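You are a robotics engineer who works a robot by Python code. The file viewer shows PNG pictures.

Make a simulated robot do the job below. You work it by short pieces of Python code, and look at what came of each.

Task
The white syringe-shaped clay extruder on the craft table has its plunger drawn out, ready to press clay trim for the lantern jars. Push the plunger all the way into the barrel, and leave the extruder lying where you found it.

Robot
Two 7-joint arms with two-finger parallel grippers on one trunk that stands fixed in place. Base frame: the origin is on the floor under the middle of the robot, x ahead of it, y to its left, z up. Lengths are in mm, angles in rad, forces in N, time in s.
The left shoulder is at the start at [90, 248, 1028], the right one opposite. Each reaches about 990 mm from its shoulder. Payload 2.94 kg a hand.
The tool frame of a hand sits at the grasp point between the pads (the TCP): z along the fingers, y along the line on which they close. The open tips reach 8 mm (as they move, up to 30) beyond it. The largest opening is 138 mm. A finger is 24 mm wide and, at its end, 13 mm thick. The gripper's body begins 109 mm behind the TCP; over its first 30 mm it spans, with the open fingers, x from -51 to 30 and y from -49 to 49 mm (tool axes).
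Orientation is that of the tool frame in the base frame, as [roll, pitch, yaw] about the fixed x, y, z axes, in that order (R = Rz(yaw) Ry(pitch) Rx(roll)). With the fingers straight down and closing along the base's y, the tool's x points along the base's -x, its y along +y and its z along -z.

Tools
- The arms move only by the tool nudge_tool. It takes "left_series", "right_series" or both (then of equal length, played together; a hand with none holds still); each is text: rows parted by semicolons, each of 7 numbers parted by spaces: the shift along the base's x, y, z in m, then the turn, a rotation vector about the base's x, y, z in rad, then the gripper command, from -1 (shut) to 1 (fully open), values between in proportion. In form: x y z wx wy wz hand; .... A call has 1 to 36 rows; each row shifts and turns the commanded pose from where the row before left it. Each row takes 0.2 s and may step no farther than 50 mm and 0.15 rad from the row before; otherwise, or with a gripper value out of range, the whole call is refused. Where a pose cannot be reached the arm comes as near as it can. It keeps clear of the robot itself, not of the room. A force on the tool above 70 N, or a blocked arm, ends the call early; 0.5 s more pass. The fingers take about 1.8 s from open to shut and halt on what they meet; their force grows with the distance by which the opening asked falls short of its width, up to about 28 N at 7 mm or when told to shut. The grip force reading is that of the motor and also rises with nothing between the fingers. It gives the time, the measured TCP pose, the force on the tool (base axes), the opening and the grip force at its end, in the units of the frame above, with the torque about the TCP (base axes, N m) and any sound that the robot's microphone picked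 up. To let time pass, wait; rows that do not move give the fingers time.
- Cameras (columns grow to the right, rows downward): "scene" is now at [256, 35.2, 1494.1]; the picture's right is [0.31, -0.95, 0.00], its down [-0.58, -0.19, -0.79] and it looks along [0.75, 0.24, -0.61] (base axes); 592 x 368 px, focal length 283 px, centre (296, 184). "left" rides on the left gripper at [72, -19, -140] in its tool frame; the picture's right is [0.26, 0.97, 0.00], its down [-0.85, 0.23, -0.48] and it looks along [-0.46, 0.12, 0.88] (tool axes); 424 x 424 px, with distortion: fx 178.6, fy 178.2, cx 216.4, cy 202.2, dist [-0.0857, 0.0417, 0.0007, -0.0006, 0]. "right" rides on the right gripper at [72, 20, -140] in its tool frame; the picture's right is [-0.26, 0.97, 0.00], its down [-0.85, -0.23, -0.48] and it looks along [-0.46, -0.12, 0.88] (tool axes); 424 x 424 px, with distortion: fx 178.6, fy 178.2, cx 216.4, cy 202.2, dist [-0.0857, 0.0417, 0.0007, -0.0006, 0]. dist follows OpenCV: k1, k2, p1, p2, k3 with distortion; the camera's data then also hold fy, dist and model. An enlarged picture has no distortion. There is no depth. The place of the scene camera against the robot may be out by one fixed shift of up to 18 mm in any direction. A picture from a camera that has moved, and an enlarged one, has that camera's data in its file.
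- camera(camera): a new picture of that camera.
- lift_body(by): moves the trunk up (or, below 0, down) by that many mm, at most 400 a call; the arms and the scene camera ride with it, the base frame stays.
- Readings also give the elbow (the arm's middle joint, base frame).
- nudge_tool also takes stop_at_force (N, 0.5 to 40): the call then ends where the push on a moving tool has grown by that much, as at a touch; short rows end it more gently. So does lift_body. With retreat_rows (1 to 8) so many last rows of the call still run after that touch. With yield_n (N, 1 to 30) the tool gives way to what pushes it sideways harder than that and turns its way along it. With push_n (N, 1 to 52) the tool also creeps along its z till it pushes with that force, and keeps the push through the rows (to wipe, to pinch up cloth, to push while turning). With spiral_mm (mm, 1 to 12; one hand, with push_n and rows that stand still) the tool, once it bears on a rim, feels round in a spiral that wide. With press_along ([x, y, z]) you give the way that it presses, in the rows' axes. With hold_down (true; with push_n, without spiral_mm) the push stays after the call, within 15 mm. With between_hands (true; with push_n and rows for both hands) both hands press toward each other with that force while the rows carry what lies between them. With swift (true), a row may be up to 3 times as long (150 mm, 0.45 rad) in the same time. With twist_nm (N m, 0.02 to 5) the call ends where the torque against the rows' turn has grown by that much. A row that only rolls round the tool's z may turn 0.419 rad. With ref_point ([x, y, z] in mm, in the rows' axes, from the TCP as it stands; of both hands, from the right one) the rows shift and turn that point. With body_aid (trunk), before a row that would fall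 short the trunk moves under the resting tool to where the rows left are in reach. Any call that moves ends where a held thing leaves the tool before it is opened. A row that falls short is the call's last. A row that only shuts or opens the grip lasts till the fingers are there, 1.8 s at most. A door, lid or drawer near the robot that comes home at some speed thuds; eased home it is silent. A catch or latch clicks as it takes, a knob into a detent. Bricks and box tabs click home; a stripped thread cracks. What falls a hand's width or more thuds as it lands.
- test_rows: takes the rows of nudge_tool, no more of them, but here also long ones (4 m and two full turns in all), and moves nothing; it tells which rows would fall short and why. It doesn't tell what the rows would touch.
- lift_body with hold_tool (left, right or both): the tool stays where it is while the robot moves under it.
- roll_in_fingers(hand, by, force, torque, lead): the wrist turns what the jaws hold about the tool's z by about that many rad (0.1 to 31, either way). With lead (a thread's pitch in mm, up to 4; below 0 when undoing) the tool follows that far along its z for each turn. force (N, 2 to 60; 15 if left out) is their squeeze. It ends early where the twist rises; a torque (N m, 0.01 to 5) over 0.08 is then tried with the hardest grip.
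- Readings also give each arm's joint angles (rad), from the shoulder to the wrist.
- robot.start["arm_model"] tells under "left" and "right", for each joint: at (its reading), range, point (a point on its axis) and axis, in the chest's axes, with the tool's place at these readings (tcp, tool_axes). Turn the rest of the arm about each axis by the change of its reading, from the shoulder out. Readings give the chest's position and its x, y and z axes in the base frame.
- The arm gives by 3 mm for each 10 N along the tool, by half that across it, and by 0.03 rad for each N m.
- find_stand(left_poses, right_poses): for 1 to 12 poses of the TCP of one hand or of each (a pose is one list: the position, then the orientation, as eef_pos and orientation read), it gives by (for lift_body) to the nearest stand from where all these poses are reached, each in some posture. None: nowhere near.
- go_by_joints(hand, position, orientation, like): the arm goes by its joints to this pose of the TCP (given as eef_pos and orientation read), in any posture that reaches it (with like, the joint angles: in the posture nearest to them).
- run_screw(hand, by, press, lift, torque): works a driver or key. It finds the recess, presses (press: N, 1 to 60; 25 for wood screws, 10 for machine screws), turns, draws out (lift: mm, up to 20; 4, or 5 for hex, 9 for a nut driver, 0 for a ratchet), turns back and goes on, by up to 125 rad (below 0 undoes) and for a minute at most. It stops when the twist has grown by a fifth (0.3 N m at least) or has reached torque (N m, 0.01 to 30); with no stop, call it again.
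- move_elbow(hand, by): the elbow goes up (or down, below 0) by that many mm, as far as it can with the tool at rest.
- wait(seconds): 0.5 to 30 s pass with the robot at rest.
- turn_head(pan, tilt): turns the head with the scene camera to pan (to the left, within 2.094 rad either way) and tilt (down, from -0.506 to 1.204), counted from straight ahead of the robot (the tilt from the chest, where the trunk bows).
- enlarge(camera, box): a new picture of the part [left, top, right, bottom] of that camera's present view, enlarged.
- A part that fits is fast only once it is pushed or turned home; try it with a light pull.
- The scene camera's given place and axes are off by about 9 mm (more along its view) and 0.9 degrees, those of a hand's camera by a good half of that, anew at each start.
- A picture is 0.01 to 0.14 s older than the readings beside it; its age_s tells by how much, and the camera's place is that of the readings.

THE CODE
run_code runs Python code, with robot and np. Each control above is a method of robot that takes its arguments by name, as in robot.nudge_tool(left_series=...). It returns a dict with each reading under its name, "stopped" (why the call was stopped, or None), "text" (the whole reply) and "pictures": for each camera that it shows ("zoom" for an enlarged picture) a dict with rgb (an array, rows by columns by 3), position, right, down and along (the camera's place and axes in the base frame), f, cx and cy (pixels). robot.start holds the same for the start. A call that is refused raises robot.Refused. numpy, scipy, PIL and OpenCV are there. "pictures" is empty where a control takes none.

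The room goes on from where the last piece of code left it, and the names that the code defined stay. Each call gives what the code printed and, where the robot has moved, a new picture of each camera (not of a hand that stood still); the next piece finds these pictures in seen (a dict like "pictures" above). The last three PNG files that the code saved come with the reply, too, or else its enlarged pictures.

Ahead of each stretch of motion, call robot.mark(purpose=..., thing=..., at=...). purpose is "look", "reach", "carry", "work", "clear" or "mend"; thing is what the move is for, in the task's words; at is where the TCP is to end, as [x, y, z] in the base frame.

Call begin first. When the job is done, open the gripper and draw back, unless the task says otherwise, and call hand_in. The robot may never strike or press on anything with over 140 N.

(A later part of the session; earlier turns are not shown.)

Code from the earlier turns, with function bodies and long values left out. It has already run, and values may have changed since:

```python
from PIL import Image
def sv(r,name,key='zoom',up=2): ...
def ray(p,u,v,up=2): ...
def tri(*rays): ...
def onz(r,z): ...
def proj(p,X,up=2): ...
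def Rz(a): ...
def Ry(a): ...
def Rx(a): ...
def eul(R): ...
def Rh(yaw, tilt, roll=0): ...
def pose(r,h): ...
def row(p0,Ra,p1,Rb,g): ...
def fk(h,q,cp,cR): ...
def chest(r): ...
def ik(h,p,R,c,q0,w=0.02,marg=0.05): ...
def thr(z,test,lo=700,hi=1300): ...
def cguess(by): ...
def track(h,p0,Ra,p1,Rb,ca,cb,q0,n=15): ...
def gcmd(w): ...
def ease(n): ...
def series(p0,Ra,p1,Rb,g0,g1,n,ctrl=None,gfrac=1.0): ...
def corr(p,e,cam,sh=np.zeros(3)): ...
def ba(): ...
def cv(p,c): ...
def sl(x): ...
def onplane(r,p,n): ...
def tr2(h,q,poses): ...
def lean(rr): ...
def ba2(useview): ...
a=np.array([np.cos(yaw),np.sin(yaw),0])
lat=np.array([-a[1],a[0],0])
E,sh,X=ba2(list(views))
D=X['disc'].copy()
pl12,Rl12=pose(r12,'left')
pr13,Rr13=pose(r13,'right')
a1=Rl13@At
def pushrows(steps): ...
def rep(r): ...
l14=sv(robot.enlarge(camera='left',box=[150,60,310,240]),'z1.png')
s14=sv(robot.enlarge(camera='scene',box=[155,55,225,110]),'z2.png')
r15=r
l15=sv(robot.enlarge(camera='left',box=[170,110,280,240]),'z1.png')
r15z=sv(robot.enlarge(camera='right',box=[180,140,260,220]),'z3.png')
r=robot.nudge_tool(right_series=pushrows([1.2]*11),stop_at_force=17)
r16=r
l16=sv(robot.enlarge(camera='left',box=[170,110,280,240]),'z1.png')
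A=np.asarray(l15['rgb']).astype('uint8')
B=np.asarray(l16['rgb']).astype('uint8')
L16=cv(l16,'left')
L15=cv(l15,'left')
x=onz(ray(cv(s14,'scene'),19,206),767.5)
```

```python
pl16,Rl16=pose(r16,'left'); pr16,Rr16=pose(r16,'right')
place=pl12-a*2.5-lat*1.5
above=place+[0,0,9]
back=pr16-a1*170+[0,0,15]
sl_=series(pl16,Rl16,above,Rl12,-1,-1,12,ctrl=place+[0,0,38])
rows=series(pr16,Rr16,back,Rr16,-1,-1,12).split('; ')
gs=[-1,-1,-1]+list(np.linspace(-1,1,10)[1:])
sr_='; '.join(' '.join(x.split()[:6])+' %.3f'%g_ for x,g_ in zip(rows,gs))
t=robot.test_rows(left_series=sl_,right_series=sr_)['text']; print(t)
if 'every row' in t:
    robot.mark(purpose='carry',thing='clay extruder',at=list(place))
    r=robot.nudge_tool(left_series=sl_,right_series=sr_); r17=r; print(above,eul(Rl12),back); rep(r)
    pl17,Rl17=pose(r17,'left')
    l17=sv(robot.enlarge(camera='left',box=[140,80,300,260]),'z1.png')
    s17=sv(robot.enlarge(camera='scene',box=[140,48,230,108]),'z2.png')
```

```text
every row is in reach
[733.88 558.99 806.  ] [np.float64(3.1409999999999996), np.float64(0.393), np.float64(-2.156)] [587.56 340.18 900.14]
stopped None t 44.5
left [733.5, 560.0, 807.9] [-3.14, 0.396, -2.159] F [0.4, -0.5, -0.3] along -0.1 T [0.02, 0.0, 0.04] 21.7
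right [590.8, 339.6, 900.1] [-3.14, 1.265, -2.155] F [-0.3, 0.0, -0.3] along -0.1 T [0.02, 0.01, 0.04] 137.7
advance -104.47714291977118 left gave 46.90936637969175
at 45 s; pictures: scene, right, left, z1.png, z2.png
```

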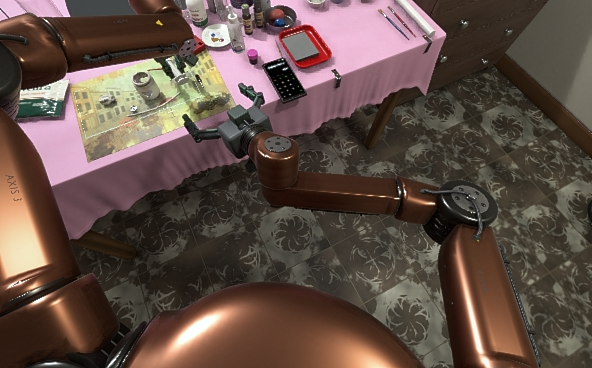

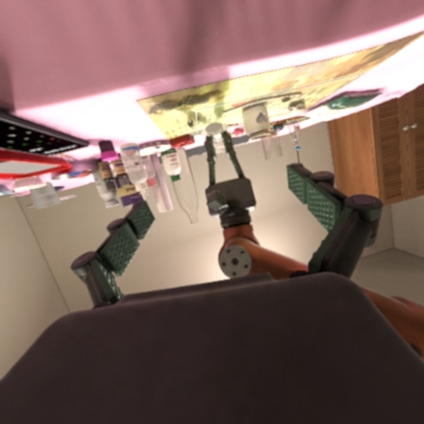

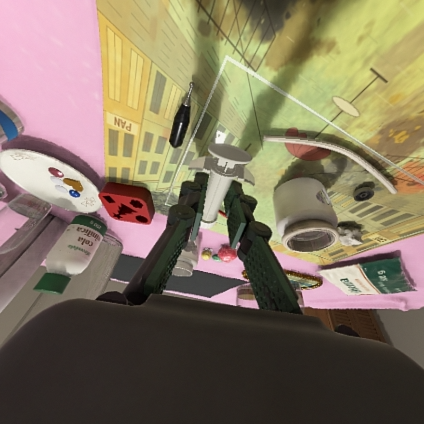

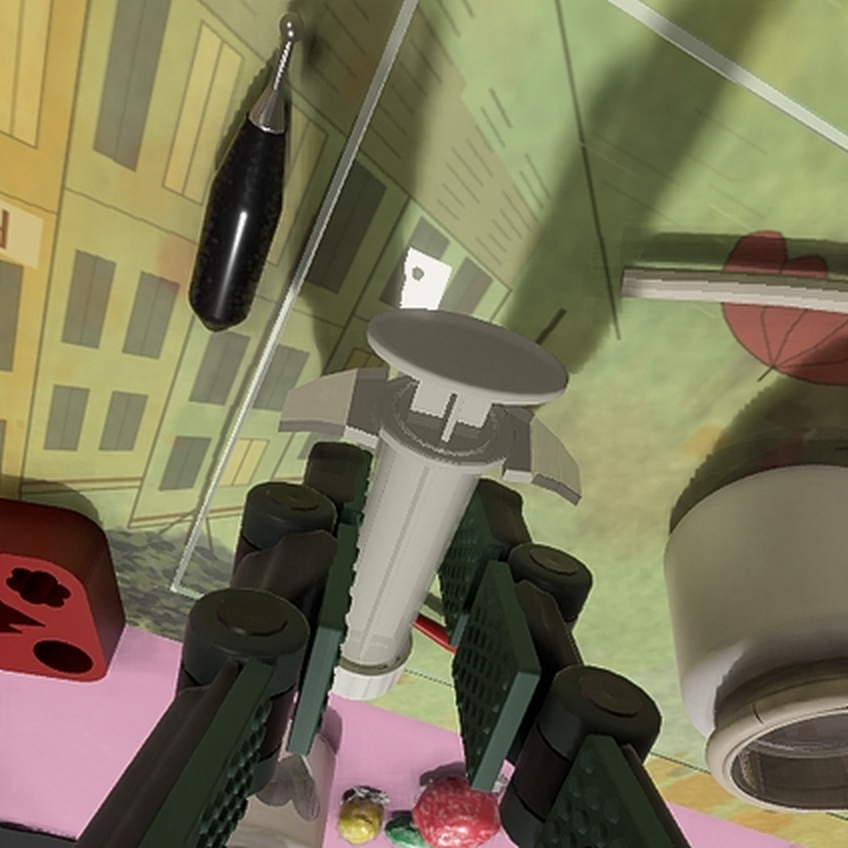

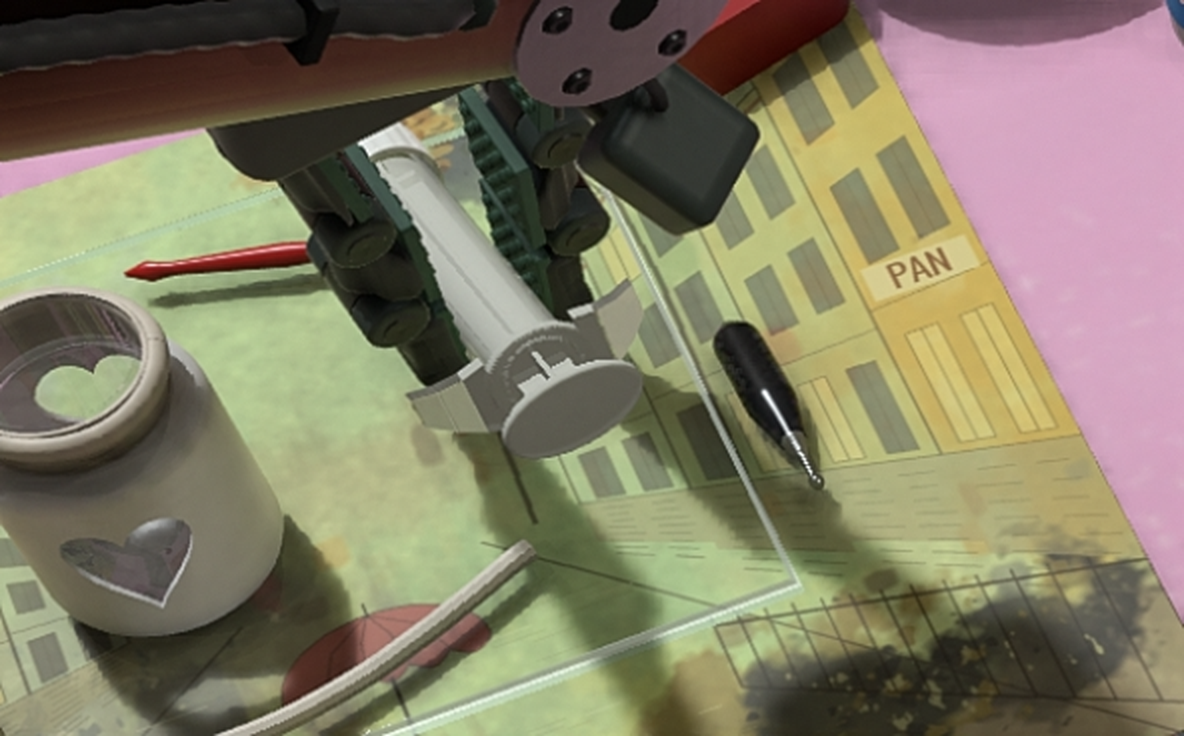

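```python
d=(place+[0,0,-0.7]-pl17)/1000
robot.mark(purpose='carry',thing='clay extruder',at=list(place))
r=robot.nudge_tool(left_series='; '.join('%.5f %.5f %.5f 0 0 0 -1'%tuple(d*f) for f in (0.25,0.25,0.2,0.12,0.1,0.08)),stop_at_force=3); r18=r; rep(r); print(place)
s18=sv(robot.enlarge(camera='scene',box=[140,48,230,108]),'z2.png')
```

```text
stopped None t 46.0
left [733.8, 558.4, 797.2] [-3.141, 0.394, -2.159] F [-0.3, 0.1, 0.9] along -0.3 T [-0.03, 0.02, 0.0] 21.7
right [590.8, 339.8, 900.1] [-3.14, 1.265, -2.155] F [0.1, 0.0, 0.2] along -0.0 T [0.0, 0.04, -0.02] 137.7
advance -104.31688740524032 left gave 48.945444544334336
[733.88 558.99 797.  ]
at 46 s; pictures: scene, left, z2.png
```

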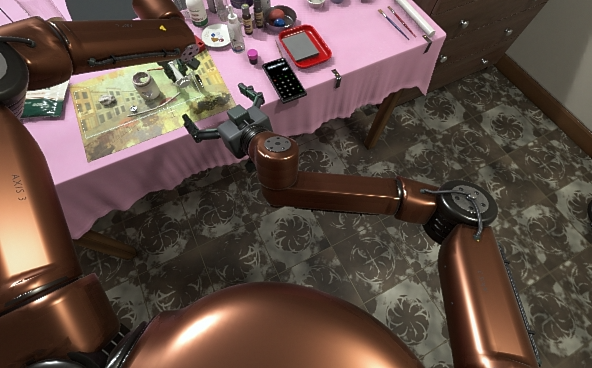

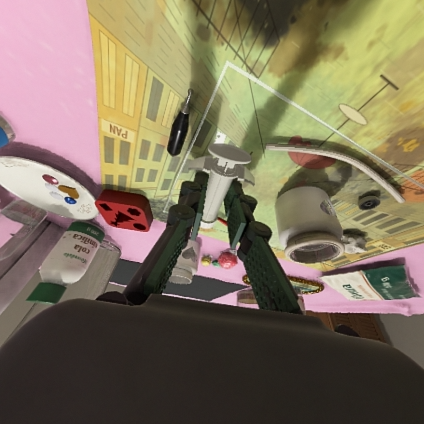

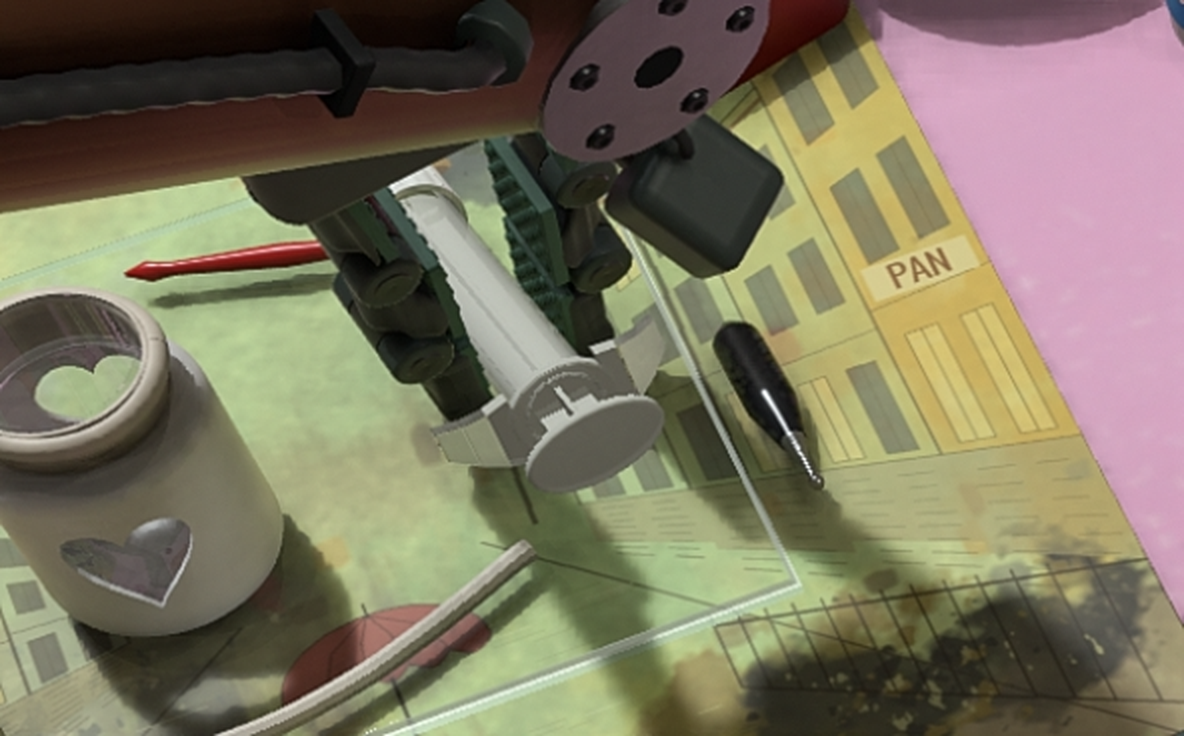

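```python
pl18,Rl18=pose(r18,'left')
end=np.array([655,520,965.])
rows=series(pl18,Rl18,end,Rl18,0,0,11,ctrl=pl18-Rl18[:,2]*100).split('; ')
ws=[38,38,38,40,55,70,85,100,115,130,138]
ser='0 0 0 0 0 0 %.3f; '%gcmd(38)+'; '.join(' '.join(x.split()[:6])+' %.3f'%gcmd(w) for x,w in zip(rows,ws))
t=robot.test_rows(left_series=ser)['text']; print(t)
robot.mark(purpose='clear',thing='clay extruder',at=list(end))
r=robot.nudge_tool(left_series='0 0 0 0 0 0 %.3f'%gcmd(38)); print(r['stopped'],r['left_grip_width'],r['left_force'])
if r['left_grip_width']>33 and 'every row' in t:
    r=robot.nudge_tool(left_series=ser.split('; ',1)[1]); print(r['text']); r19=r
    l19=sv(robot.enlarge(camera='left',box=[150,80,270,200]),'z1.png')
    s19=sv(robot.enlarge(camera='scene',box=[140,48,230,108]),'z2.png')
    s20=sv(robot.enlarge(camera='scene',box=[0,0,340,190]),'z3.png')
```

```text
every row is in reach
None 37.5 [1.1, -1.3, 1.5]
t: 49.5
left_eef_pos: [656.7, 520.5, 965.1]
left_orientation: [-3.139, 0.398, -2.155]
left_force: [0.2, 1.0, -0.9]
left_torque: [0.0, -0.02, -0.05]
left_grip_width: 137.6
left_finger_force: 0.0
left_joint angles: [-0.642, 2.295, 0.906, 1.7, 1.7, -1.375, 1.553]
left_elbow: [252.2, 524.6, 1222.3]
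right_eef_pos: [590.9, 339.7, 900.0]
right_orientation: [-3.14, 1.265, -2.155]
right_force: [-0.4, 0.2, -0.7]
right_torque: [-0.02, -0.02, -0.03]
right_grip_width: 137.7
right_finger_force: 0.0
right_joint angles: [1.492, 0.281, -1.335, 1.803, 0.105, -0.866, 1.288]
right_elbow: [479.8, -211.1, 926.1]
left joints allow a turn about the tool's z of: [4.538, -1.396]
trunk travel left (down, up): [-200.0, 534.0]
chest position: [78.9, 1.3, 1028.5]
chest axes: [[0.9759, -0.0001, -0.2183], [0.0, 1.0, -0.0006], [0.2183, 0.0006, 0.9759]]
head pan, tilt: [0.3, 1.148]
stops so far: 1
at 50 s; pictures: scene, left, z1.png, z2.png, z3.png
```

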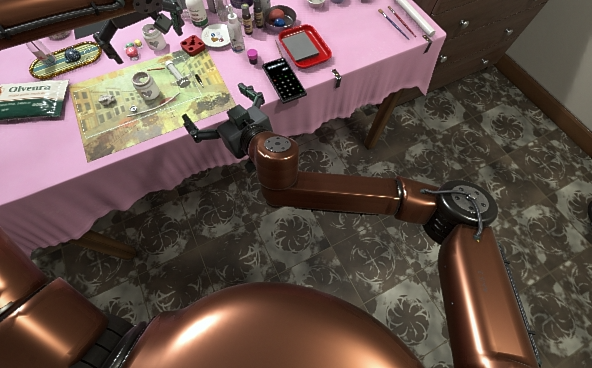

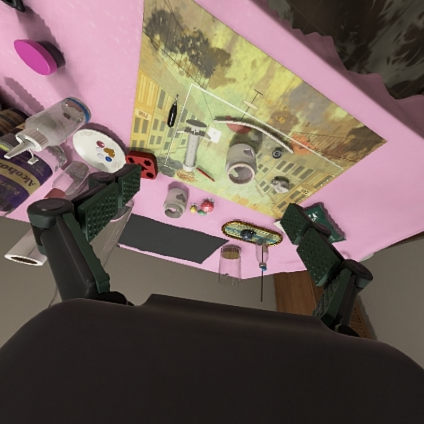

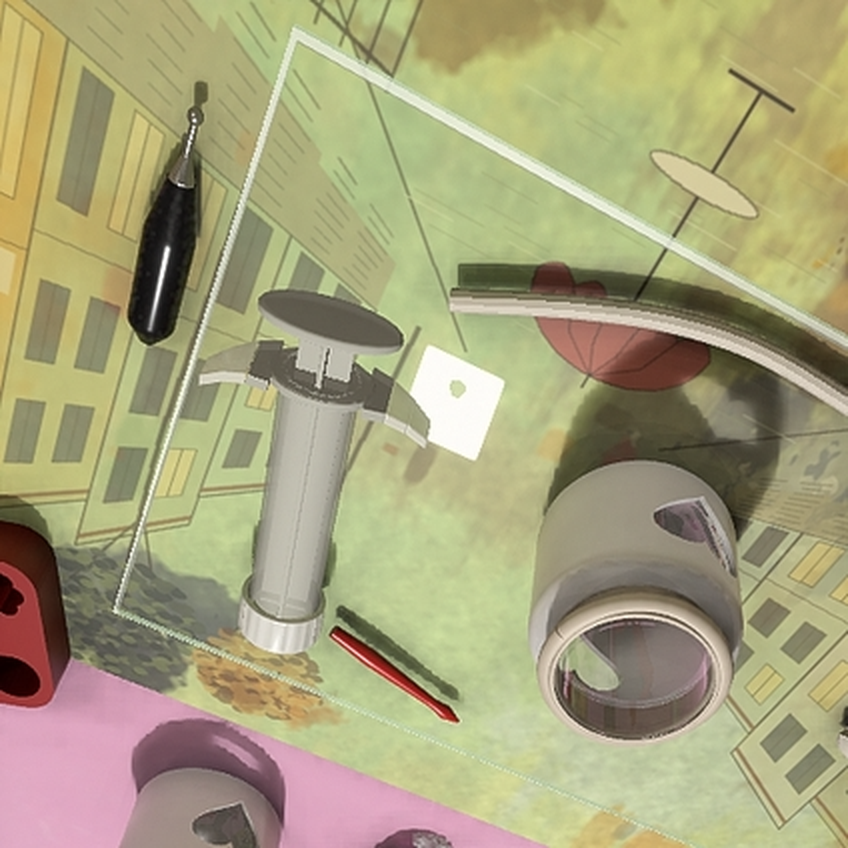

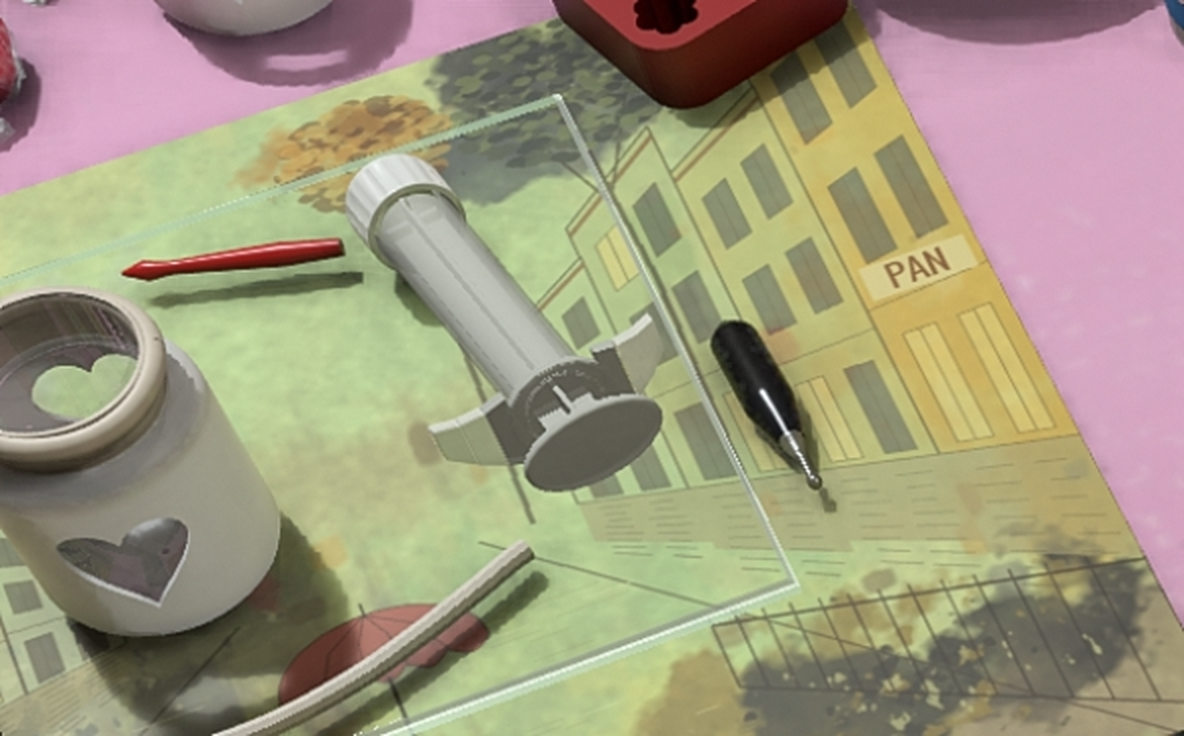

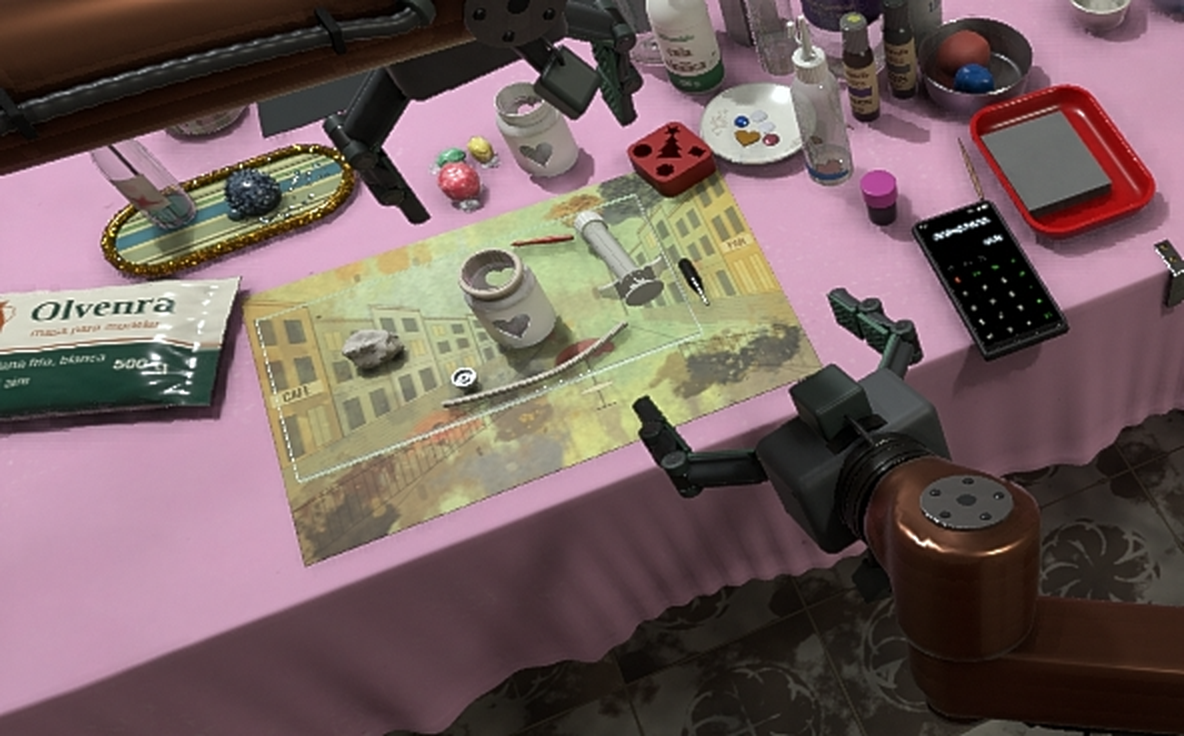

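Request:
hand_in()

```text
Handed in.
```

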